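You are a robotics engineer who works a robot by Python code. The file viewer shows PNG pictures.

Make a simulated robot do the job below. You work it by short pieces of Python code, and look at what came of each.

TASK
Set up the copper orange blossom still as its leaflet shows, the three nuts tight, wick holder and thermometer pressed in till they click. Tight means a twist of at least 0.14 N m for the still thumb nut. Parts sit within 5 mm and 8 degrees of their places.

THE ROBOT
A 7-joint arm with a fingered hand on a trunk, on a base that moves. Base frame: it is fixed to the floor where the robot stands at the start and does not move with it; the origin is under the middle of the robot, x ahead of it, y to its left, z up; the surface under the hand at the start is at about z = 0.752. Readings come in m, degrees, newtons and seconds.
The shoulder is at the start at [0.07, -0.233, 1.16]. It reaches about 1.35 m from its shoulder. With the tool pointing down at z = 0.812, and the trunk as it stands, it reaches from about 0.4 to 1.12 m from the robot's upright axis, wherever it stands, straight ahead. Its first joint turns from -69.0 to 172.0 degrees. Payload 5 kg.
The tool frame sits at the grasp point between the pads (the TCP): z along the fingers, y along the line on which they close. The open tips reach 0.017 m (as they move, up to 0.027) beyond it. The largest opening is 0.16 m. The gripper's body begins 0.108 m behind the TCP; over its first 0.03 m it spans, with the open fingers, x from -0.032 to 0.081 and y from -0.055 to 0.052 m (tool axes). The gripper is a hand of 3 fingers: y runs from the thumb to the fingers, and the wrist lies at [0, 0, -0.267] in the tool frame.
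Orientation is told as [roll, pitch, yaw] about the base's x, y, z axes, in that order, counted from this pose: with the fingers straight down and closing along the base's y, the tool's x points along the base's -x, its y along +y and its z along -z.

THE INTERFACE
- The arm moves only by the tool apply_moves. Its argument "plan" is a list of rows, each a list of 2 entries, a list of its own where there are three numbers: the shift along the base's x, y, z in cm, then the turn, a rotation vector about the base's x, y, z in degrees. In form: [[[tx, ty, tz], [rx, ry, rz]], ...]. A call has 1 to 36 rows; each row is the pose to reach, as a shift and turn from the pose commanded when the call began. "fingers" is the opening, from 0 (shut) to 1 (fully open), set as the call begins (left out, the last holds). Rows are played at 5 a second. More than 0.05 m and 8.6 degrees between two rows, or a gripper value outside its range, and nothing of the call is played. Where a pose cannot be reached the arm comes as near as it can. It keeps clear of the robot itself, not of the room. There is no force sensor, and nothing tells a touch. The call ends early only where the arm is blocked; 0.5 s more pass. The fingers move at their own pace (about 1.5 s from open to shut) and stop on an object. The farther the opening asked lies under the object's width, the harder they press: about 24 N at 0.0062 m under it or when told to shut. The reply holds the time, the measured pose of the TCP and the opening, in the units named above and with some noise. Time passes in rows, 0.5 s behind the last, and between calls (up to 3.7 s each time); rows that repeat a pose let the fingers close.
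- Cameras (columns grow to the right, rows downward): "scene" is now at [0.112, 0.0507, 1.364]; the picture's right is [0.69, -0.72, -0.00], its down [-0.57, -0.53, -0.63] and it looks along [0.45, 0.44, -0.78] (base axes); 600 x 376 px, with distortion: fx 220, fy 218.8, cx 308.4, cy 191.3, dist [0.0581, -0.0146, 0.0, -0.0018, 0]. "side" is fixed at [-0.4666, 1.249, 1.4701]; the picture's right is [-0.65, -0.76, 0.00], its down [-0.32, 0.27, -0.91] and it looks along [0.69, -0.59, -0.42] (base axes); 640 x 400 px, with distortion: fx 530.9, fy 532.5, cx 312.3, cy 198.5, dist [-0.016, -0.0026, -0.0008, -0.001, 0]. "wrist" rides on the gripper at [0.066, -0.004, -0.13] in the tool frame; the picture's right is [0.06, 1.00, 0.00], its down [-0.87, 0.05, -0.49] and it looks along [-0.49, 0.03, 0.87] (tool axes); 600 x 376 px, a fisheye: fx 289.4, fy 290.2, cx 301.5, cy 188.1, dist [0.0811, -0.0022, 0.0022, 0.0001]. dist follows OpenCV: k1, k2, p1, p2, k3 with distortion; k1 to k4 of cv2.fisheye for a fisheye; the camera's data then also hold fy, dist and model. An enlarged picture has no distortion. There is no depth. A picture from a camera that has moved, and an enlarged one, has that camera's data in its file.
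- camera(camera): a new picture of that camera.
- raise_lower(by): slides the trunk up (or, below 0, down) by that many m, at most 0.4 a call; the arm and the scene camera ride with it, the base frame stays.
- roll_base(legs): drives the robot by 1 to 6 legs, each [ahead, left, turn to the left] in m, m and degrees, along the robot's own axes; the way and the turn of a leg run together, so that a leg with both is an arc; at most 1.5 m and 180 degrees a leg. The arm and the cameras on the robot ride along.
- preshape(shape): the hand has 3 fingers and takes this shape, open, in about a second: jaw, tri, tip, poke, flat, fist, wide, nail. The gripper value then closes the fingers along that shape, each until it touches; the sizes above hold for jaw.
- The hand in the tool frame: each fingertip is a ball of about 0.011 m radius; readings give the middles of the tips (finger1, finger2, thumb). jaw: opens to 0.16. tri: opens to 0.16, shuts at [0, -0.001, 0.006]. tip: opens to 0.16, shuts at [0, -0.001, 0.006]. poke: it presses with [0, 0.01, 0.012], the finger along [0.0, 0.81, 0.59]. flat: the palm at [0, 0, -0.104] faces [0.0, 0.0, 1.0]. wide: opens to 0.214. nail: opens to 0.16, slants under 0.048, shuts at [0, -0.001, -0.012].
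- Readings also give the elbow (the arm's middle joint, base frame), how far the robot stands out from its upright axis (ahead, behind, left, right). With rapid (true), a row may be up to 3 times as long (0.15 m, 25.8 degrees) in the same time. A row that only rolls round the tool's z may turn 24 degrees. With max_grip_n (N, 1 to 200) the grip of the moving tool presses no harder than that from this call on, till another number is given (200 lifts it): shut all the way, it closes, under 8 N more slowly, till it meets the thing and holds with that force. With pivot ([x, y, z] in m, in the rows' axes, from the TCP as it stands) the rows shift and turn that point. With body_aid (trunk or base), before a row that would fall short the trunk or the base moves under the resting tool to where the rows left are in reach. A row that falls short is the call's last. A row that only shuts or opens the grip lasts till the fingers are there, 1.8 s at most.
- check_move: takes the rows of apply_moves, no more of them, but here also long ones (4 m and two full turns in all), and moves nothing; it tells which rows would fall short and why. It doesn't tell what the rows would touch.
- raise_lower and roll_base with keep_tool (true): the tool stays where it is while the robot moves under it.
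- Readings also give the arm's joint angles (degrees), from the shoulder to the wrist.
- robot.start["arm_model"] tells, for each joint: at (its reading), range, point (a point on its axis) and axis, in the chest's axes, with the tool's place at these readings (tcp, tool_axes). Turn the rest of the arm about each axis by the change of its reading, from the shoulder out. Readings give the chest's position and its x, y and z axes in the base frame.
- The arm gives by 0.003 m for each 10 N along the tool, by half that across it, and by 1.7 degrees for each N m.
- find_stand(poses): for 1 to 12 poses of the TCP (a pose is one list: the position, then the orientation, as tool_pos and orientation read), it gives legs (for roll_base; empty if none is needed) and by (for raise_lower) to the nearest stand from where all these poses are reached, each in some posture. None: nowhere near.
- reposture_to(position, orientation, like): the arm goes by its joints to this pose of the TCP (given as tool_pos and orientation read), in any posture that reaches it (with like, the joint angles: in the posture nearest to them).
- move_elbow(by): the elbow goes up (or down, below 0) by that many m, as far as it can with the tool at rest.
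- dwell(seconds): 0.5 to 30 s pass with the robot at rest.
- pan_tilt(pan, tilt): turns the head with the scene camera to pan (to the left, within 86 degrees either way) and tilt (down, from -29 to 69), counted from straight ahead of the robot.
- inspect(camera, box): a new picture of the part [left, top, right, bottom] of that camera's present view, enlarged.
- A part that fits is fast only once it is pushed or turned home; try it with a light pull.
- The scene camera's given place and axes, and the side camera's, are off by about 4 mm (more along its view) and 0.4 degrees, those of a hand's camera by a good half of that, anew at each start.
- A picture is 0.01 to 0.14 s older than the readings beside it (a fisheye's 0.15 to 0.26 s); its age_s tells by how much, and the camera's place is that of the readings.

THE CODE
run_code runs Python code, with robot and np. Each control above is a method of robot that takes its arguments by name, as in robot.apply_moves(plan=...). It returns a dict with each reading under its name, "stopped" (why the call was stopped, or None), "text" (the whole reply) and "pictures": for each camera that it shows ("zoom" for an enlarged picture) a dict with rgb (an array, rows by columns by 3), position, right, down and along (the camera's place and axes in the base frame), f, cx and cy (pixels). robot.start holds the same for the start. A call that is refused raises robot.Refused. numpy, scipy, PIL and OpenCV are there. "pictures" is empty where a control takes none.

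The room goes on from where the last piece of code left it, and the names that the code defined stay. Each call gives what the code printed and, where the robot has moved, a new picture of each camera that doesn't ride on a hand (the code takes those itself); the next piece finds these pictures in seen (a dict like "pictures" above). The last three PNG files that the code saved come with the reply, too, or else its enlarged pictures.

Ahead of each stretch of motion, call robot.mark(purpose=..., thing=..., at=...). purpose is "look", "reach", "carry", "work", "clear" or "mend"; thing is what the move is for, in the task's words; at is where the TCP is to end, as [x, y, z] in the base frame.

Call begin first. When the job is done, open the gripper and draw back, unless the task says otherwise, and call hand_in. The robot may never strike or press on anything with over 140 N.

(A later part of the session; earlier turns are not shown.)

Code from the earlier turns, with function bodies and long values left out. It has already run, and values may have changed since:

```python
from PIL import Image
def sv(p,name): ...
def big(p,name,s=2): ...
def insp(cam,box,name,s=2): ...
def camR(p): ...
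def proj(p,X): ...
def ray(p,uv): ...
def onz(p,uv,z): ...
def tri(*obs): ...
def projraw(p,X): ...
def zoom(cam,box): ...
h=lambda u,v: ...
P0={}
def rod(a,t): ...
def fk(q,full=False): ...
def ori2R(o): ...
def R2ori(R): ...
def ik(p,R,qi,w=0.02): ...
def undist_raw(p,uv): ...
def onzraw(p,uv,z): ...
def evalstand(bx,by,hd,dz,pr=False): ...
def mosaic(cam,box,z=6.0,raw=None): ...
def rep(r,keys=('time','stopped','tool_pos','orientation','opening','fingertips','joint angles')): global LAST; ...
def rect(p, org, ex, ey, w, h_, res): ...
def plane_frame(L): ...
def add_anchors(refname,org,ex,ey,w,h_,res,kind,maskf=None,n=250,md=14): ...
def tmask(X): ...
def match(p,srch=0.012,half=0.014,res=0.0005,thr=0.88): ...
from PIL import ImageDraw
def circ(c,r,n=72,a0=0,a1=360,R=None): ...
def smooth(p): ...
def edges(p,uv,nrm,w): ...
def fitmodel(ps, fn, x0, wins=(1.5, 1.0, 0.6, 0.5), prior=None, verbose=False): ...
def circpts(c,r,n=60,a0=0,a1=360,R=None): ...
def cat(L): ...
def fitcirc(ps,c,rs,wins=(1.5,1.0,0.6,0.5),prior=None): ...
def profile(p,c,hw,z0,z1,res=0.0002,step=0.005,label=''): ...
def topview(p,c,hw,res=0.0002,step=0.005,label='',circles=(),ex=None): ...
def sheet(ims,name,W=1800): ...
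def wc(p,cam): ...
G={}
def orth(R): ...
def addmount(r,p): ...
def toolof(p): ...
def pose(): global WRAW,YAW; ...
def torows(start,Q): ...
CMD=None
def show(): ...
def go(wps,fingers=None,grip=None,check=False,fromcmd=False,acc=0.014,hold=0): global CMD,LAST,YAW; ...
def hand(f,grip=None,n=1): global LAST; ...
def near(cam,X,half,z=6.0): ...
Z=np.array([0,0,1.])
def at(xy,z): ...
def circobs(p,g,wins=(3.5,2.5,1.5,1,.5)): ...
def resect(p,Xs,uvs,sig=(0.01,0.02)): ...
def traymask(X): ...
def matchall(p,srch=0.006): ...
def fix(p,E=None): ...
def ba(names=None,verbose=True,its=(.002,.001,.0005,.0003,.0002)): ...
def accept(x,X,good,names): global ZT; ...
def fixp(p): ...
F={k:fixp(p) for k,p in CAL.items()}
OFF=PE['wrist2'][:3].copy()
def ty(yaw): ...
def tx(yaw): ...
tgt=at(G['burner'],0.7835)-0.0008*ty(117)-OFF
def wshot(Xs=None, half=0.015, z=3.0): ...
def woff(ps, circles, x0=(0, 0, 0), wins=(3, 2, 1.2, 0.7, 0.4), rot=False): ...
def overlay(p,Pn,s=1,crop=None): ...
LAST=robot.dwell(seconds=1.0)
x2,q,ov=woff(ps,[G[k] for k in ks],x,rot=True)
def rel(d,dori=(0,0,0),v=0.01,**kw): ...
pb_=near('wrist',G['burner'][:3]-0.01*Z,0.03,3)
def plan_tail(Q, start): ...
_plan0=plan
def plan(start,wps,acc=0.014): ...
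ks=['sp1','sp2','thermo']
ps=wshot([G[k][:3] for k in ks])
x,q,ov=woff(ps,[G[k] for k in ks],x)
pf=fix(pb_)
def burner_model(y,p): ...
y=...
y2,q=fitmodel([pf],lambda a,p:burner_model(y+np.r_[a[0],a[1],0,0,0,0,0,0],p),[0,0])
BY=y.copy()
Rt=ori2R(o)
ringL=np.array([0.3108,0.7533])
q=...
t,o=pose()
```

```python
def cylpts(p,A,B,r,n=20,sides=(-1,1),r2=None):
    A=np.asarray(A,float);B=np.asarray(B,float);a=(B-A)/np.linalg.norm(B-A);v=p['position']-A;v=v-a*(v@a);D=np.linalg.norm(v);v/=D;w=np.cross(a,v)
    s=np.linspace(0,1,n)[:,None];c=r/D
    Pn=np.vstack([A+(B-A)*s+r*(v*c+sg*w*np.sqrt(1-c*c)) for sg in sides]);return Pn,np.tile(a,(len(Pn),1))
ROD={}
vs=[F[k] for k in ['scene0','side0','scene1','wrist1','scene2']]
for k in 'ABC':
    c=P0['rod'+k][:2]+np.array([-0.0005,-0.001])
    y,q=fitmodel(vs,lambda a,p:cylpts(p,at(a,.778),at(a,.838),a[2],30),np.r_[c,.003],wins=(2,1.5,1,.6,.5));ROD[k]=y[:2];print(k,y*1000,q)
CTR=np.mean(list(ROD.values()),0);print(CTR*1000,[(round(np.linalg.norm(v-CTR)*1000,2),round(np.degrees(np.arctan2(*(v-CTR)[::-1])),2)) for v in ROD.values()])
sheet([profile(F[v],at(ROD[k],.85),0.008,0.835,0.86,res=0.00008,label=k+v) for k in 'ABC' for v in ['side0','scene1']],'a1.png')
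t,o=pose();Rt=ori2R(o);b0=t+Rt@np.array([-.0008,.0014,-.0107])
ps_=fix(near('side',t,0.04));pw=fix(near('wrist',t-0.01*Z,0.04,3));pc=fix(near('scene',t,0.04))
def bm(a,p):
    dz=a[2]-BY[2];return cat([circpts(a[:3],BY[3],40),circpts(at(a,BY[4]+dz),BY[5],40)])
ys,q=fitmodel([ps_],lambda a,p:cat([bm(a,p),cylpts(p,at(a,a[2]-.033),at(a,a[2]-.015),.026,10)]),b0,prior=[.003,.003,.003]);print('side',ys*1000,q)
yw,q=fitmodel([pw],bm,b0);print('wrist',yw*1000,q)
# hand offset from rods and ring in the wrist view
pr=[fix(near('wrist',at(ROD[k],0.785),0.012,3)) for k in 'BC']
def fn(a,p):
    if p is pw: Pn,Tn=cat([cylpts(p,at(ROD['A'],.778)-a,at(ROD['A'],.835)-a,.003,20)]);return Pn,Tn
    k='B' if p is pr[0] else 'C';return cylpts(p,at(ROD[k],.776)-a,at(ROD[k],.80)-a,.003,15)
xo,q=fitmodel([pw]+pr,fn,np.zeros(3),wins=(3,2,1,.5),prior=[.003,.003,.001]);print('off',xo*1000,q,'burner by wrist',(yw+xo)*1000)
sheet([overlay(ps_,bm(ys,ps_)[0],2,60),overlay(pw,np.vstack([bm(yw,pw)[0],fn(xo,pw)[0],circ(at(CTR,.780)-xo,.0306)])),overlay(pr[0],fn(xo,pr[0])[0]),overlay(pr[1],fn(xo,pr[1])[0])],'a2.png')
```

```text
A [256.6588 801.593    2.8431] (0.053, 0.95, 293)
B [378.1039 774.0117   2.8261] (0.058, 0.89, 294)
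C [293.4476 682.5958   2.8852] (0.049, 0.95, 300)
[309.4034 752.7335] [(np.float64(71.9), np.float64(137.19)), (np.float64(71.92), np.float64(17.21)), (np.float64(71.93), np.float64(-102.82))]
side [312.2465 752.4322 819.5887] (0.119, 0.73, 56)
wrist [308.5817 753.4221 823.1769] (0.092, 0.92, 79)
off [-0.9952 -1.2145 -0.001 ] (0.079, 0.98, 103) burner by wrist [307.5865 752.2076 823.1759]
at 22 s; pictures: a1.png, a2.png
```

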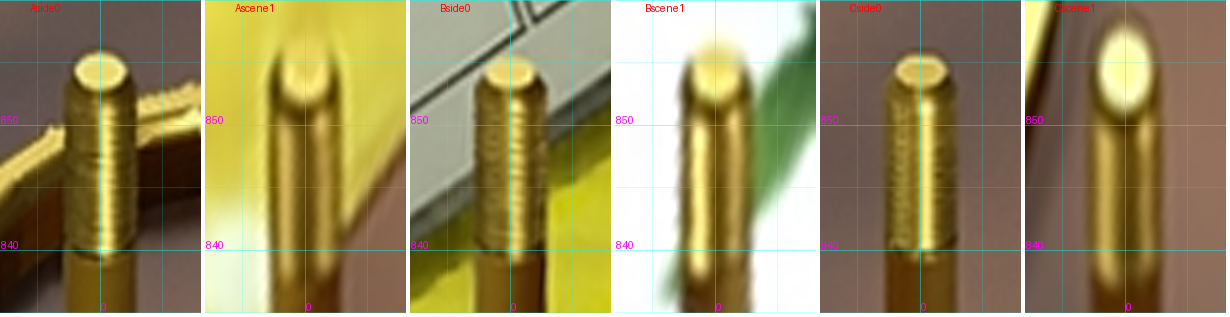

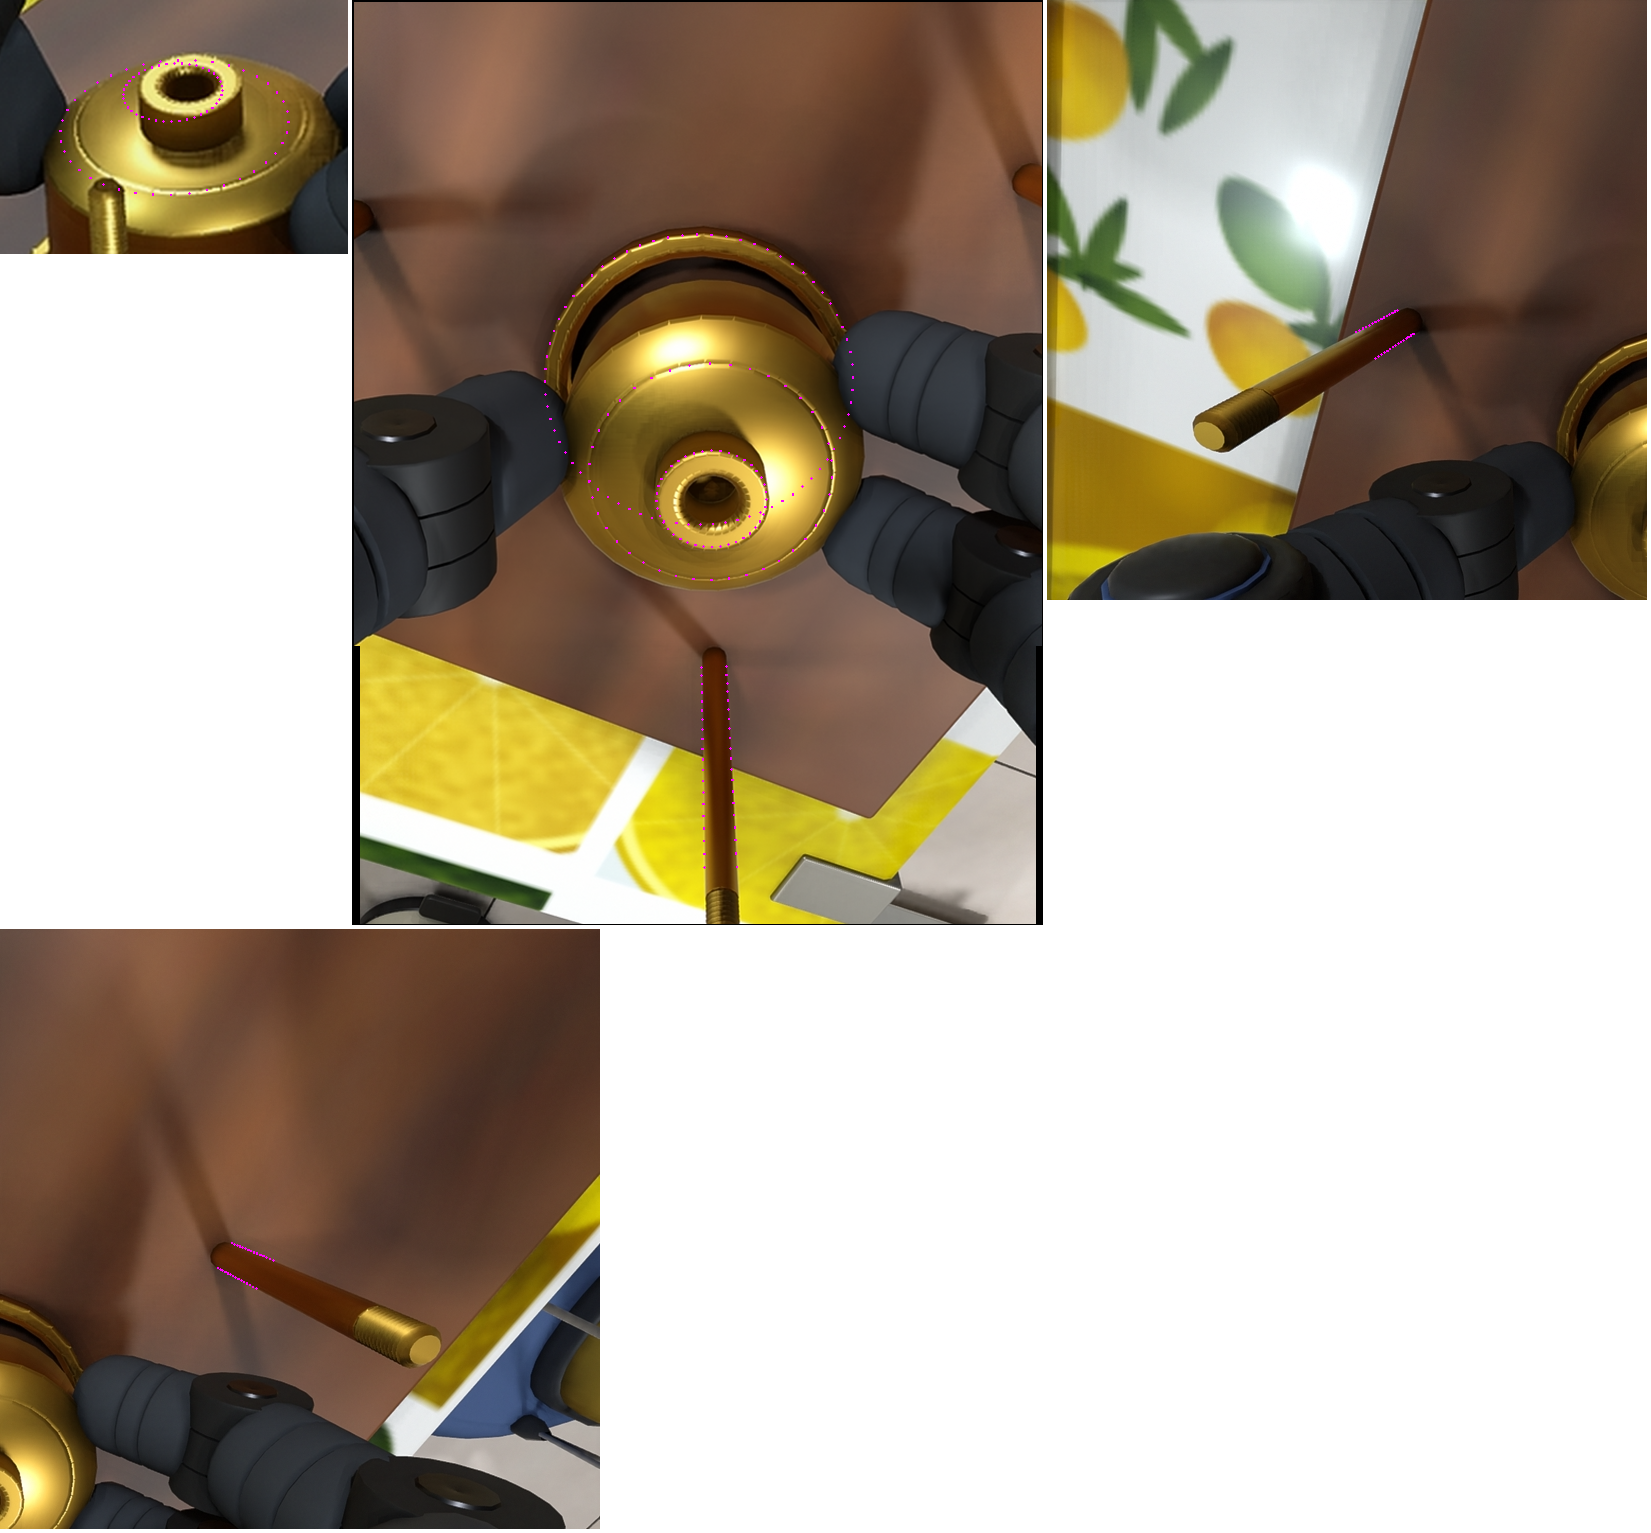

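```python
ZR=0.8543;ZB=0.7733
ys,q=fitmodel([ps_],lambda a,p:cat([bm(a,p),cylpts(p,at(a,a[2]-.033),at(a,a[2]-.015),.026,10)]),yw+xo,prior=[.001,.001,.001]);print('side',ys*1000,q)
def fn2(a,p):
    k='B' if p is pr[0] else 'C';return cat([cylpts(p,at(ROD[k],.776)-a,at(ROD[k],.838)-a,.003,25),circpts(at(ROD[k],ZR)-a,.002,30)])
xo2,q=fitmodel(pr,fn2,xo,wins=(1.5,1,.5,.3));print('off',xo2*1000,q,'burner by wrist',(yw+xo2)*1000)
sheet([overlay(ps_,bm(ys,ps_)[0],2,60),overlay(pr[0],fn2(xo2,pr[0])[0],1,20),overlay(pr[1],fn2(xo2,pr[1])[0],1,20)],'a2.png')
```

```text
side [305.1535 753.3666 825.3932] (0.149, 0.75, 92)
off [-0.9847 -1.1156  0.0868] (0.047, 1.0, 158) burner by wrist [307.597  752.3065 823.2637]
at 22 s; pictures: a2.png
```

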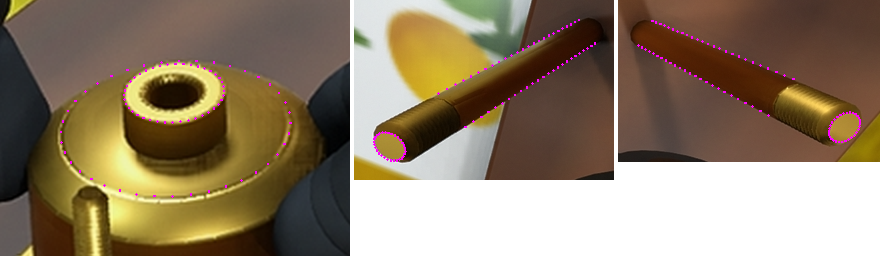

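```python
def rodoff(keys,x0=(0,0,0),zlo=.776,zhi=.838,top=True,z=3,wins=(2.5,1.5,1,.5,.3)):
    prs=[]
    for k in keys:
        p=fix(near('wrist',at(ROD[k],(zlo+ZR)/2),(0.006,0.006,(ZR-zlo)/2),z));p['_k']=k;prs.append(p)
    def fn(a,p):
        k=p['_k'];L=[cylpts(p,at(ROD[k],zlo)-a,at(ROD[k],zhi)-a,.003,25)]
        if top: L.append(circpts(at(ROD[k],ZR)-a,.002,30))
        return cat(L)
    x,q=fitmodel(prs,fn,x0,wins=wins,prior=[.005,.005,.003]);return x,q,[(p,fn(x,p)[0]) for p in prs]
t0,o0=pose();BT=ori2R(o0).T@(yw-t0);print('burner in tool',BT*1000)
rel([0.0019,0.0006,-0.006])
t,o=pose();xo,q,ov=rodoff('BC',xo2);print(xo*1000,q);b=t+ori2R(o)@BT+xo;print('burner',b*1000,'err',(b[:2]-CTR)*1000)
sheet([overlay(*a,1,20) for a in ov]+[Image.fromarray(near('side',t,0.04)['rgb'])],'a1.png')
```

```text
burner in tool [ -0.891    2.4037 -11.052 ]
t=23.3 tcp=[313.6, 754.2, 806.1] ori=[0.31, 0.3, 130.94] open=0.0449 q=[93.4, -10.3, -115.8, 93.4, -63.9, 1.8, -9.5] stop=None
 rows 2 err mm [0.95 0.26 0.08] deg [ 0.31  0.3  -0.06]
[-1.9743 -0.8851 -0.6145] (0.041, 1.0, 161)
burner [309.2826 752.4566 816.5244] err [-0.1208 -0.2769]
at 23 s; pictures: scene, side, a1.png
```

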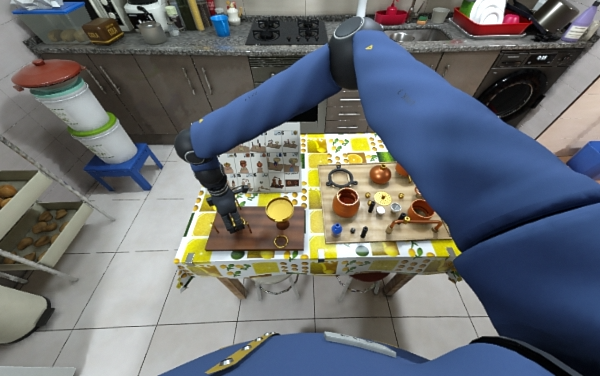

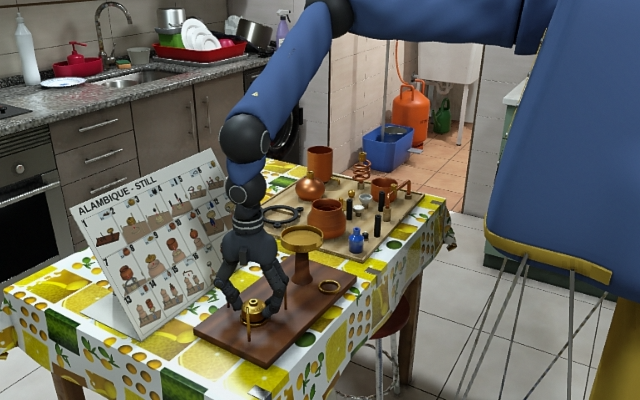

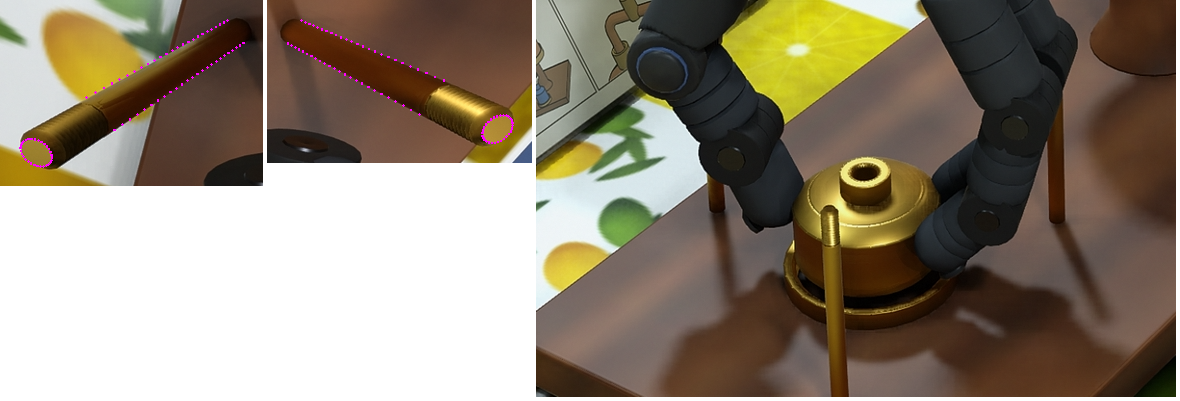

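```python
rel([0.0001,0.0002,-0.0088],v=0.006)
t,o=pose();xo,q,ov=rodoff('BC',xo);print(xo*1000,q);b=t+ori2R(o)@BT+xo;print('burner',b*1000)
pw=fix(near('wrist',t-0.01*Z,0.03,3));yw,q=fitmodel([pw],bm,b-xo);print((yw+xo)*1000,q)
if abs((yw+xo)[2]-0.8081)<0.0012:
    robot.mark(purpose='clear',thing='spirit burner',at=at(CTR,0.9).tolist())
    hand(0.37)
    t,o=pose();xo,q,ov=rodoff('BC',xo);pw=fix(near('wrist',t-0.01*Z,0.03,3));yw,q=fitmodel([pw],bm,yw);print((yw+xo)*1000,q)
sheet([Image.fromarray(pw['rgb']),Image.fromarray(near('side',t,0.04)['rgb'])],'a1.png')
```

```text
t=24.3 tcp=[313.5, 755.3, 796.1] ori=[0.32, 0.24, 130.81] open=0.0449 q=[92.8, -10.5, -116.2, 92.9, -63.6, 1.4, -9.8] stop=None
 rows 3 err mm [ 0.75  1.16 -1.05] deg [ 0.32  0.24 -0.19]
[-1.8453 -0.9781  0.7795] (0.069, 0.99, 160)
burner [309.3171 753.4568 807.9899]
[309.3779 753.4177 808.268 ] (0.076, 0.86, 80)
t=25.4 tcp=[313.6, 755.0, 796.1] ori=[0.29, 0.22, 130.81] open=0.0592 q=[92.8, -10.5, -116.2, 93.0, -63.6, 1.3, -9.8] stop=None
 tips [[15.1, 38.8, 5.9], [-15.3, 40.4, 6.5], [-0.2, -40.7, 3.5]]
[309.5225 753.3975 807.6445] (0.054, 0.88, 80)
at 25 s; pictures: scene, side, a1.png
```

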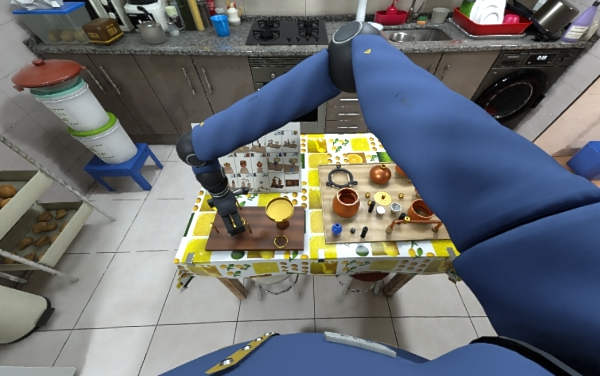

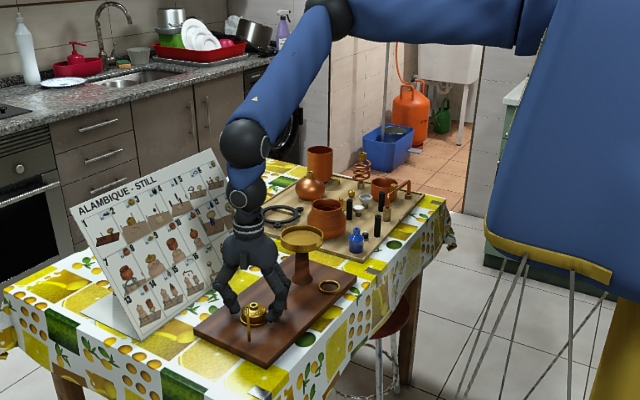

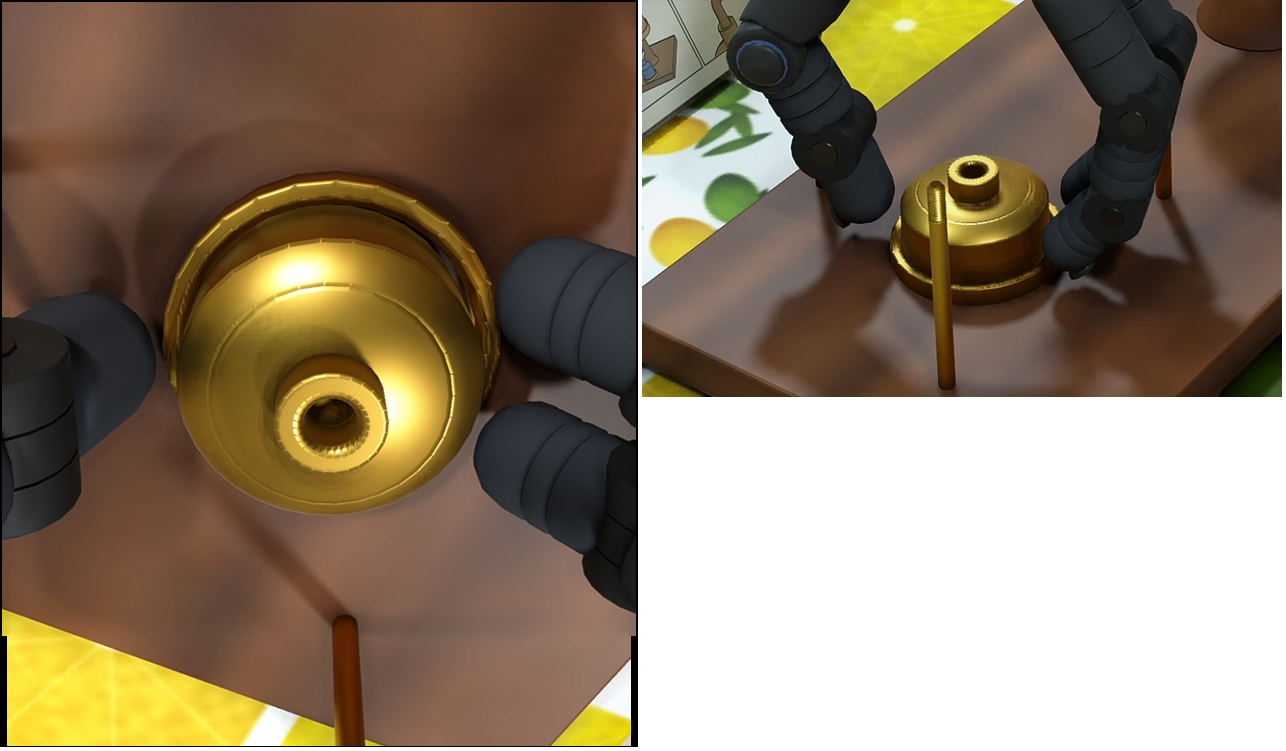

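```python
BURN=(yw+xo).copy()
t,o=pose();Rt=ori2R(o);tt=t+xo
ph=fix(near('side',tt+0.05*Z,(0.1,0.1,0.08)))
def toolplane(p,tt,Rt,x,res=0.0003):
    w=int(0.2/res);h_=int(0.16/res)
    im=Image.fromarray(rect(p,tt+Rt@np.array([x,-0.1,-0.13]),Rt[:,1],Rt[:,2],w,h_,res));dr=ImageDraw.Draw(im,'RGBA')
    for k in range(-10,11):
        xx=(0.1+k*.01)/res;dr.line([(xx,0),(xx,h_)],fill=(0,255,255,80));dr.text((xx+1,0),str(k*10),fill=(255,0,255))
    for k in range(-13,4):
        yy=(0.13+k*.01)/res;dr.line([(0,yy),(w,yy)],fill=(0,255,255,80));dr.text((0,yy+1),str(k*10),fill=(255,0,255))
    for f in LAST['fingertips']:
        if abs(f[0]-x)<0.006:
            a,b=(f[1]+.1)/res,(f[2]+.13)/res;r=.011/res;dr.ellipse([a-r,b-r,a+r,b+r],outline=(255,0,0))
    return im
sheet([toolplane(ph,tt,Rt,x) for x in (0,-0.015,-0.03)],'a1.png',W=2100)
w2=fixp(pb_);w2['position']=w2['position']+np.array([0,0.00016,0.0003])
vs=[F['scene0'],F['scene1'],F['side0'],F['wrist1'],F['wrist2'],w2]
y,q=fitmodel(vs,lambda a,p:cat([circpts(a[:3],a[3],50),circpts(at(a,a[4]),a[5],20)]),[.4194,.3124,.7775,.0087,.7842,.0027]);print(y*1000,q);WICK=y
sheet([profile(v,y[:3],0.016,0.75,0.795,res=0.0001) for v in [F['side0'],w2,F['wrist1']]]+[overlay(v,np.vstack([circ(y[:3],y[3],30),circ(at(y,y[4]),y[5],10)]),3,40) for v in vs],'a2.png')
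```

```text
[419.2987 312.1413 777.6507   8.7709 784.3506   2.9365] (0.089, 0.9, 403)
at 25 s; pictures: a2.png
```

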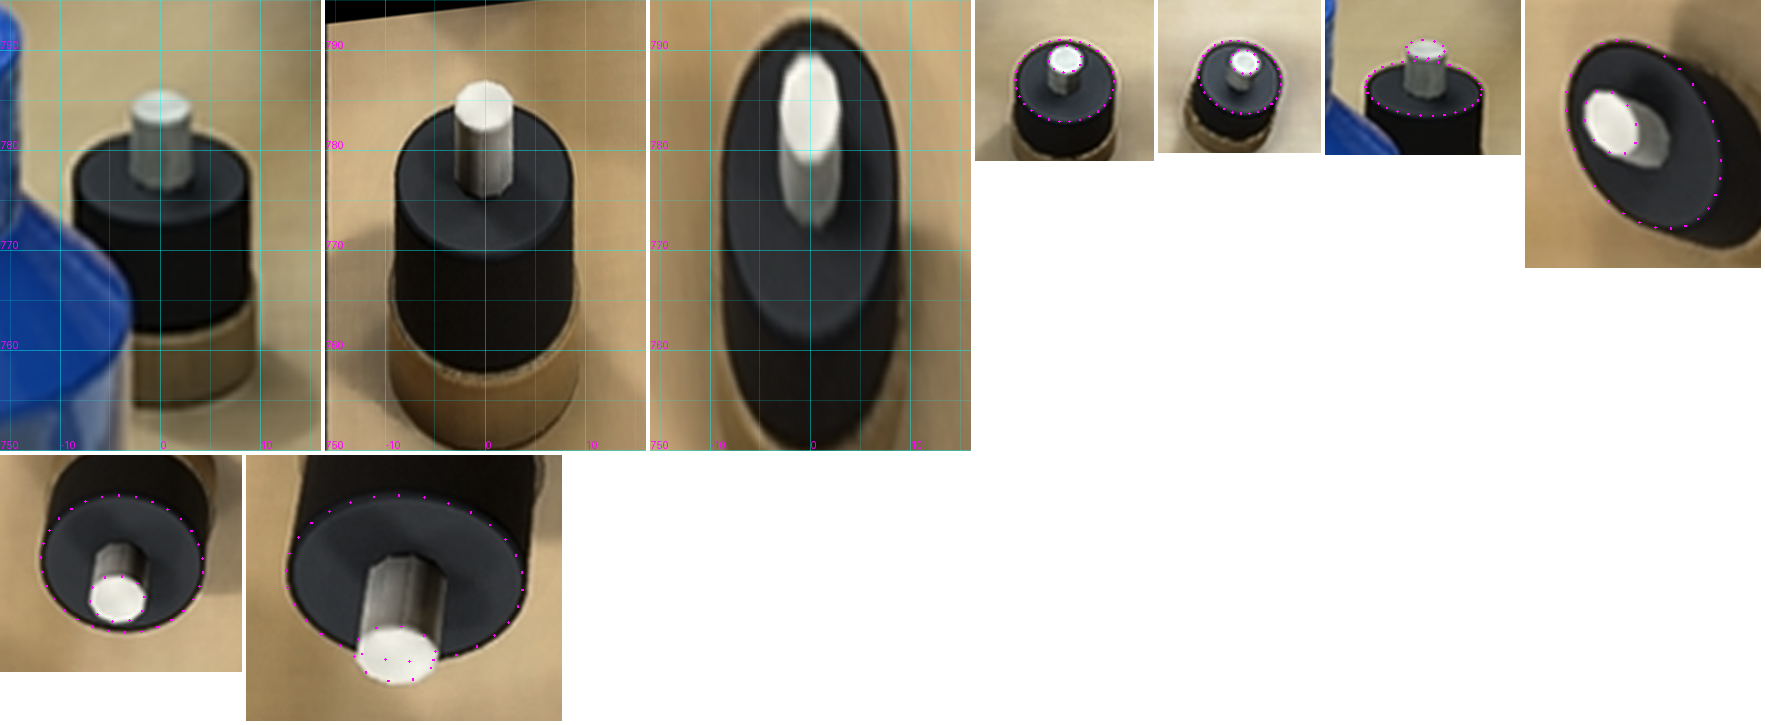

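View /workdir/runs/start0/a1.png

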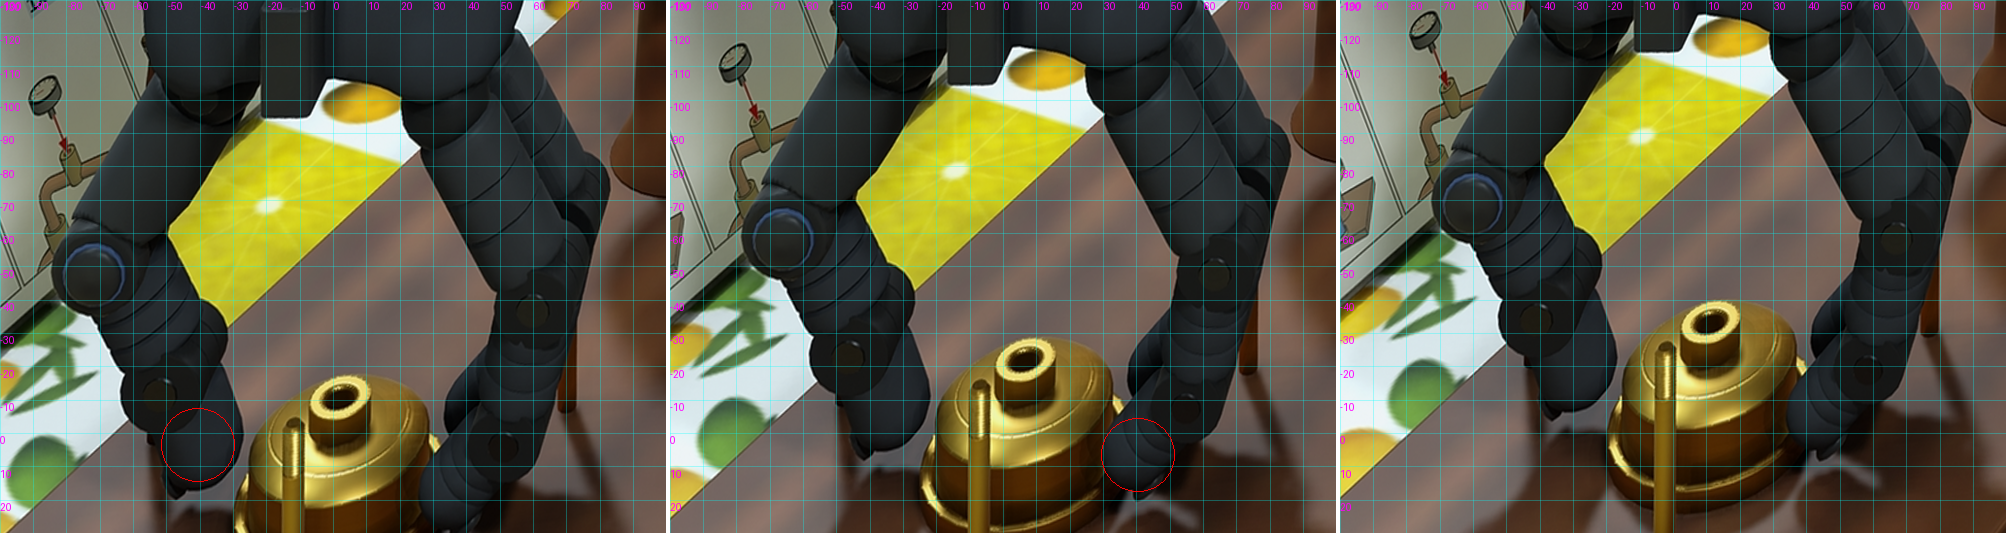

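```python
def handspheres(a):
    a=a*1000;ky=np.interp(a,[11,40,91],[50,66,70]);kz=np.interp(a,[11,40,91],[-51,-59,-62]);S=[]
    def cap(p,q,r):
        for s in np.linspace(0,1,9): S.append(np.r_[np.array(p)*(1-s)+np.array(q)*s,r])
    dj=np.interp(a,[11,40,91],[29,58,86])
    for x in(-15,15):
        cap((x,35,-110),(x,ky,kz),14);cap((x,ky,kz),(x,dj,-19),13.5);cap((x,dj,-19),(x,a,6),12)
    tj=np.interp(a,[11,40,91],[24,46,82])
    cap((0,-35,-110),(0,-ky,kz),17);cap((0,-ky,kz),(0,-tj,-23),15);cap((0,-tj,-23),(0,-a-1,5),12.5)
    cap((0,-25,-138),(0,25,-138),33);cap((66,-4,-125),(40,-4,-150),17)
    return np.array(S)/1000
NUT={'1':np.array([.6085,.2800]),'2':np.array([.5688,.2637]),'3':np.array([.6463,.1452])}
OB={'sp1':[(*G['sp1'][:2],.009,.8216)],'sp2':[(*G['sp2'][:2],.009,.8216)],'sp3':[(*G['sp3'][:2],.009,.8216)],
 'wick':[(.4193,.3121,.0095,.7845)],'bottle':[(*G['bottle'][:2],.02,.80),(*G['bottle'][:2],.0095,.8235)],
 'pot':[(*G['pot'][:2],.055,.812),(*G['pot'][:2],.049,.822),(*G['pot'][:2],.043,.8435)],'thermo':[(*G['thermo'][:2],.0175,.787)],'funnel':[(*G['funnel'][:2],.02,.7975)],
 'column':[(*G['column'][:2],.0425,.8155)],'onion':[(*G['onion'][:2],.049,.805),(*G['onion'][:2],.035,.82),(*G['onion'][:2],.012,.845)],
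 'cond':[(*G['cond'][:2],.044,.8735)],'coil':[(*G['coil'][:2],.031,.862),(*G['coil'][:2],.012,.8845)],
 'sieve':[(.6197,.2162,.0375,.762),(.6197,.2162,.007,.7865)],
 'pipe':[(*(P0['psock1'][:2]*(1-s)+P0['psock2'][:2]*s+.001),.0065,.843-.02*s) for s in np.linspace(0,1,30)]+[(*G['tsock'][:2],.009,.8575)],
 'rests':[(*(P0['psock1'][:2]+.001),.0115,.80),(*(P0['psock2'][:2]+.001),.0115,.773)],
 'rods':[(*ROD[k],.003,ZR) for k in 'ABC'],'dish':[(*G['dish'][:2],.049,.8912)],'ring':[(.675,.416,.061,.776)]}
for k,v in NUT.items(): OB['nut'+k]=[(*v,.0112,.784)]
def clear(p,yaw,a,skip=(),sweep=True):
    S=handspheres(a);C=np.asarray(p)+S[:,:3]@ori2R([0,0,yaw] if np.isscalar(yaw) else yaw).T;best=(9,None)
    for k,L in OB.items():
        if k in skip: continue
        for x,y,r,zt in L:
            d=np.hypot(np.maximum(np.hypot(C[:,0]-x,C[:,1]-y)-r,0),np.maximum(C[:,2]-zt,0))-S[:,3]
            if d.min()<best[0]: best=(d.min(),k)
    return round(best[0]*1000,1),best[1]
def scan(p,a,skip=(),yaws=range(-60,301,10)):
    print(' '.join(f"{y}:{clear(p,y,a,skip)[0]:.0f}" for y in yaws))
scan(at(WICK,0.7785)-0.003*ty(85),0.023,('wick',));scan(at(CTR,0.820),0.023)
print(CMD,tt,o)
```

```text
-60:-4 -50:-6 -40:-6 -30:-12 -20:-15 -10:-15 0:-15 10:-11 20:-8 30:-8 40:-11 50:-11 60:-7 70:-1 80:6 90:4 100:-1 110:-4 120:-6 130:-11 140:-14 150:-14 160:-13 170:-10 180:-14 190:-14 200:-13 210:-8 220:-4 230:1 240:6 250:4 260:-2 270:-5 280:-6 290:-5 300:-4
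-60:4 -50:5 -40:10 -30:12 -20:8 -10:7 0:10 10:13 20:7 30:4 40:6 50:8 60:4 70:5 80:10 90:12 100:8 110:7 120:10 130:13 140:7 150:4 160:6 170:9 180:4 190:5 200:10 210:12 220:8 230:7 240:10 250:13 260:7 270:4 280:6 290:9 300:4
(array([0.3128, 0.7541, 0.7972]), array([  0.,   0., 131.])) [0.3115 0.7541 0.7966] [  0.2925   0.2247 130.8116]
at 25 s; pictures: none, as the robot has not moved
```

```python
def mv(wps,**kw): return go(wps,fromcmd=True,**kw)
BB=tt-CMD[0]   # true minus commanded at the board
OB['burner']=[(*BURN[:2],.026,.795),(*BURN[:2],.02,.8005),(*BURN[:2],.009,.8077)]
mv([(at(CMD[0],0.875),131,0.035)])
wk=at(WICK,0.7785)-0.003*ty(83)
robot.mark(purpose='reach',thing='wick holder',at=wk.tolist())
mv([(at(CMD[0],0.945),128,0.045,0.05),(at(wk,0.945),83,0.045,0.06),(at(wk,0.835),83,0.03)],fingers=0.17)
print(LAST['fingertips'])
ks=['sp1','sp2','thermo','bottle'];ps=wshot([G[k][:3] for k in ks]);x,q,ov=woff(ps,[G[k] for k in ks],np.zeros(3));print(x*1000,q)
t,o=pose();pw=fix(near('wrist',WICK[:3],0.02,4))
def wm(a,p): return cat([circpts(a[:3],.0088,50),circpts(at(a,a[2]+.0067),.0029,20)])
yw,q=fitmodel([pw],lambda a,p:wm(at(a,WICK[2]-x[2]),p),WICK[:2]-x[:2]);print('wick',(yw+x[:2])*1000,q,'true tcp',(t+x)*1000,'bias',(t+x-CMD[0])*1000)
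sheet([overlay(*a,crop=30) for a in ov]+[overlay(pw,wm(at(yw,WICK[2]-x[2]),pw)[0]),Image.fromarray(WRAW['rgb'])],'a1.png')
```

```text
t=27.1 tcp=[314.3, 754.5, 876.0] ori=[0.26, 0.37, 130.78] open=0.0599 q=[98.1, -9.1, -111.7, 96.7, -66.7, 5.3, -7.6] stop=None
 rows 6 err mm [1.47 0.44 0.99] deg [ 0.26  0.37 -0.22]
t=31.4 tcp=[422.7, 312.1, 832.6] ori=[0.14, 0.19, 83.02] open=0.0274 q=[96.3, 38.7, -119.7, 127.8, -66.6, -11.5, 20.4] stop=None
 rows 18 err mm [ 0.4   0.33 -2.41] deg [0.14 0.19 0.02]
[[0.0142, 0.0239, 0.0053], [-0.015, 0.0241, 0.0057], [0.0002, -0.0253, 0.0038]]
[ 1.2443 -0.6762  1.0771] (0.118, 0.85, 216)
wick [419.2346 312.0435] (0.087, 0.72, 69) true tcp [423.9187 311.4255 833.6661] bias [ 1.6424 -0.3502 -1.3339]
at 31 s; pictures: scene, side, a1.png
```

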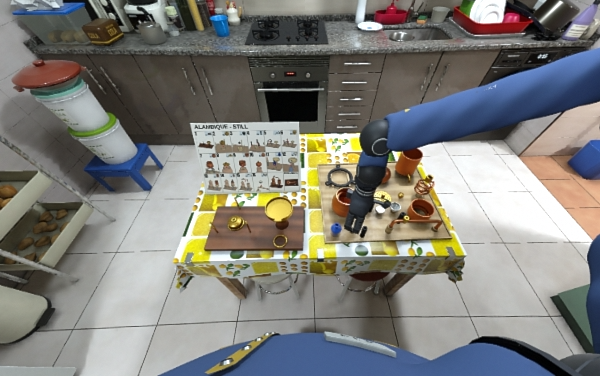

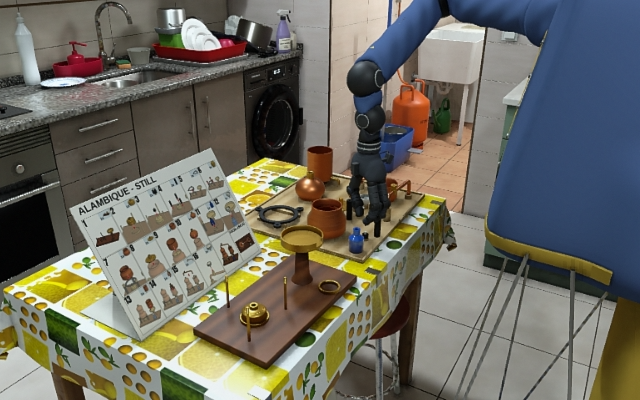

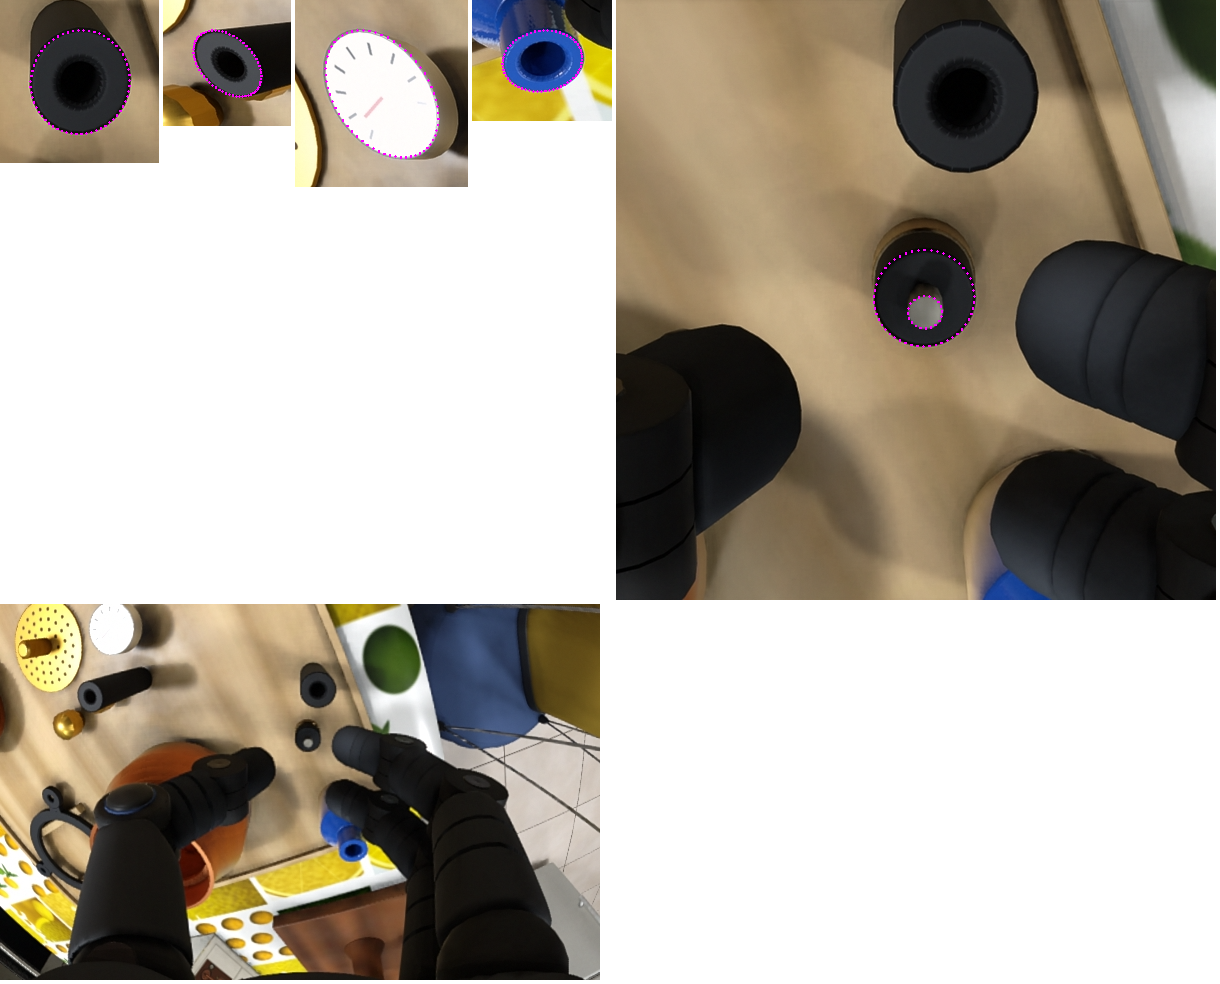

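```python
def intool(p):
    # picture with its (corrected) camera pose in the tool frame
    t,Rt=toolof(p);q=fix(p);R=camR(q)@Rt;q.update(position=Rt.T@(q['position']-t),right=R[0],down=R[1],along=R[2]);return q
def sphpts(p,c,r,dirn,span=70,n=30):
    v=np.asarray(c)-p['position'];D=np.linalg.norm(v);v/=D;e1=dirn-v*(v@dirn);e1/=np.linalg.norm(e1);e2=np.cross(v,e1)
    th_=np.radians(np.linspace(-span,span,n))[:,None];k=r/D
    return c-v*r*k+r*np.sqrt(1-k*k)*(e1*np.cos(th_)+e2*np.sin(th_)),-e1*np.sin(th_)+e2*np.cos(th_)
t,o=pose();pt=intool(near('wrist',t-0.005*Z,0.035,4));ims=[];Pall=[]
for f,dy in zip(LAST['fingertips'],(-1,-1,1)):
    y,q=fitmodel([pt],lambda a,p:sphpts(p,np.array([a[0],a[1],f[2]]),a[2],np.array([0,dy,0.]),60),[f[0],f[1],.0115],wins=(3,2,1,.5),prior=[1,1,.0003]);print(f,y*1000,q)
    Pall.append(sphpts(pt,np.array([y[0],y[1],f[2]]),y[2],np.array([0,dy,0.]),180,60)[0])
overlay(pt,np.vstack(Pall)).save('a1.png')
```

```text
[0.0142, 0.0239, 0.0053] [16.0187 24.6647 10.3859] (0.061, 0.97, 33)
[-0.015, 0.0241, 0.0057] [-14.4946  24.4808  10.3493] (0.053, 0.97, 33)
[0.0002, -0.0253, 0.0038] [  0.5755 -24.9763  11.9269] (0.04, 1.0, 33)
at 31 s; pictures: a1.png
```

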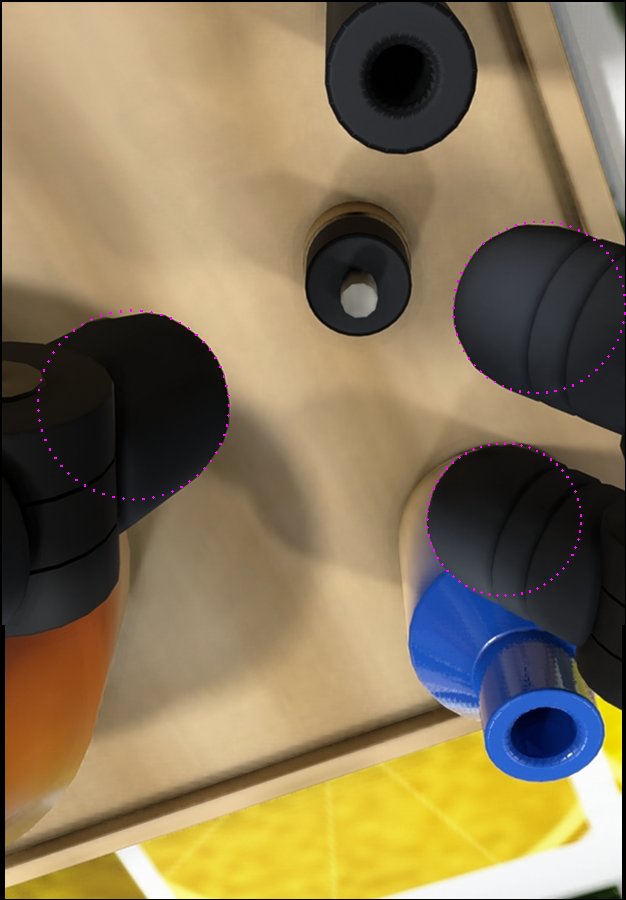

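```python
def gc(R): return np.array([0.0007,-0.0002+((R+.012)-np.sqrt((R+.01035)**2-.01525**2))/2,0])
def tcpfor(xy,z,yaw,R): return at(xy,z)-ori2R([0,0,yaw])@gc(R)
t,o=pose();BT_=t+x-CMD[0]
wk=tcpfor(WICK,0.778,83,.0088)
mv([(at(wk,0.815)-BT_,83,0.02,0.01),(wk-BT_,83,0.015)])
def objintool(model,x0,half=0.02,z=4,wins=(2.5,1.5,1,.5,.3),prior=None,ctr=None):
    t,o=pose();pt=intool(near('wrist',t+ori2R(o)@np.asarray(x0[:3] if ctr is None else ctr),half,z));y,q=fitmodel([pt],model,x0,wins,prior);return y,q,pt
wmt=lambda a,p:cat([circpts(a[:3],.0088,50),circpts(a[:3]-.0067*Z,.0029,20)])
ks=['sp1','sp2','thermo'];ps=wshot([G[k][:3] for k in ks]);x,q,ov=woff(ps,[G[k] for k in ks],x);t,o=pose();print(x*1000,q,'true tcp',(t+x)*1000,wk*1000)
y0=ori2R(o).T@(WICK[:3]-t-x);y,q,pt=objintool(wmt,y0,prior=[1,1,.0003]);print(y0*1000,y*1000,q)
if np.linalg.norm(y[:2]-gc(.0088)[:2])<0.0018 and abs(y[2])<0.002:
    hand(0,grip=12)
    y,q,pt=objintool(wmt,y);print(y*1000,q)
sheet([overlay(pt,wmt(y,pt)[0]),Image.fromarray(near('side',t,0.04)['rgb'])],'a1.png')
```

```text
t=32.9 tcp=[422.1, 312.8, 779.2] ori=[0.22, 0.2, 82.87] open=0.0274 q=[91.3, 38.0, -120.8, 124.4, -64.3, -15.7, 17.7] stop=None
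 rows 6 err mm [-0.05  0.14 -0.15] deg [ 0.22  0.2  -0.13]
[0.6344 0.2395 1.1163] (0.136, 0.78, 157) true tcp [422.7033 313.0314 780.3002] [423.7597 312.2988 778.    ]
[1.2966 3.2575 2.6667] [1.9251 3.0114 1.2755] (0.024, 0.98, 55)
at 33 s; pictures: scene, side, a1.png
```

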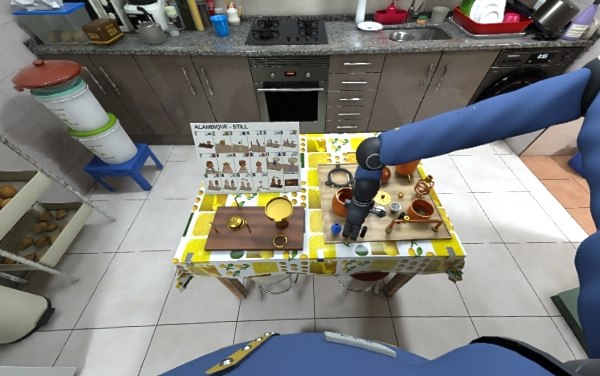

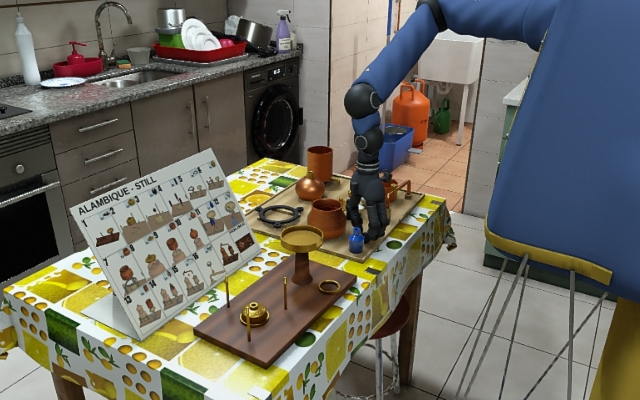

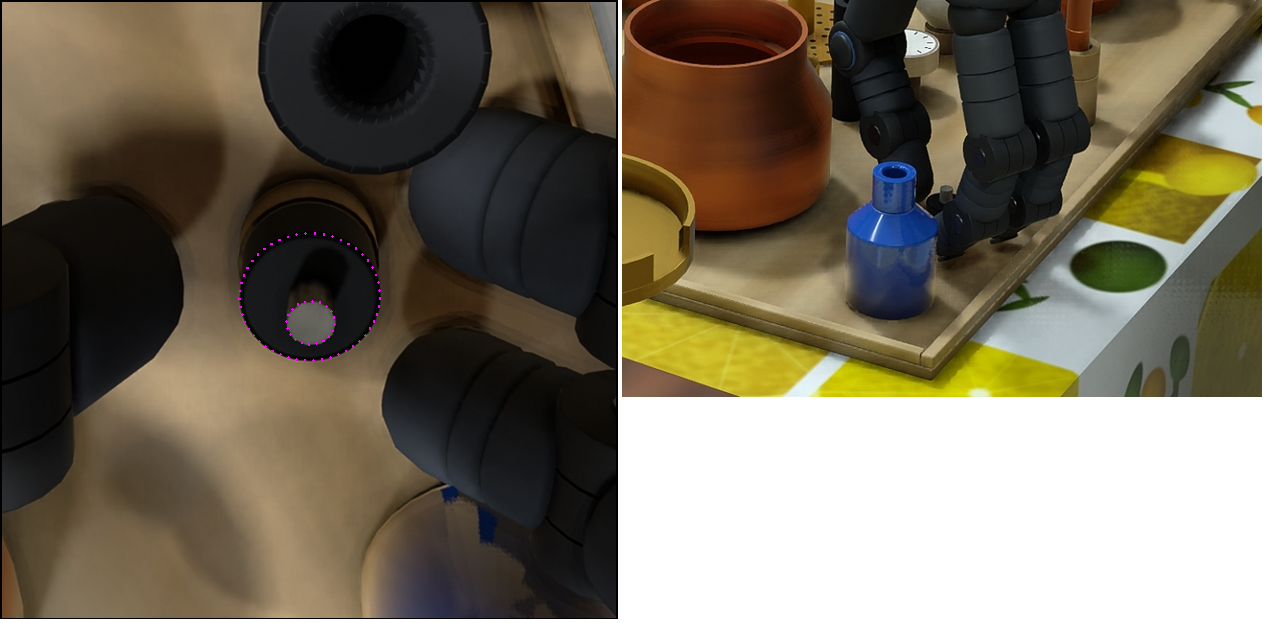

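```python
rel(wk-(t+x))
hand(0,grip=12)
ps=wshot([G[k][:3] for k in ks]);x,q,ov=woff(ps,[G[k] for k in ks],x);t,o=pose();print(x*1000,q,'true tcp',(t+x)*1000,wk*1000)
y0=ori2R(o).T@(WICK[:3]-t-x)
y,q,pt=objintool(lambda a,p:cat([circpts([a[0],a[1],y0[2]],a[2],50),circpts([a[3],a[4],y0[2]-.0067],a[5],20)]),np.r_[y0[:2],.0089,y0[:2],.003],ctr=y0);print(y0*1000,y*1000,q)
sheet([overlay(pt,np.vstack([circ([y[0],y[1],y0[2]],y[2]),circ([y[3],y[4],y0[2]-.0067],y[5],20)])),Image.fromarray(near('side',t,0.04)['rgb'])],'a1.png')
```

```text
t=33.3 tcp=[424.0, 313.3, 775.5] ori=[0.17, 0.2, 82.94] open=0.0274 q=[91.1, 38.0, -120.9, 124.2, -64.2, -15.8, 17.4] stop=None
 rows 2 err mm [ 0.83  1.37 -1.55] deg [ 0.17  0.2  -0.06]
t=34.9 tcp=[424.4, 313.2, 775.7] ori=[0.18, 0.07, 82.86] open=0.0047 q=[92.1, 37.8, -121.6, 124.5, -63.7, -15.3, 17.7] stop=None
 tips [[15.2, 12.1, 6.1], [-14.6, 12.3, 6.1], [-0.6, -14.2, 4.3]]
[ 0.1923 -0.4     1.3061] (0.12, 0.82, 156) true tcp [424.6004 312.7704 777.0346] [423.7597 312.2988 778.    ]
[ 1.284   5.1843 -0.5981] [0.7581 4.8076 8.345  0.5134 4.9336 2.8994] (0.025, 1.0, 65)
at 35 s; pictures: scene, side, a1.png
```

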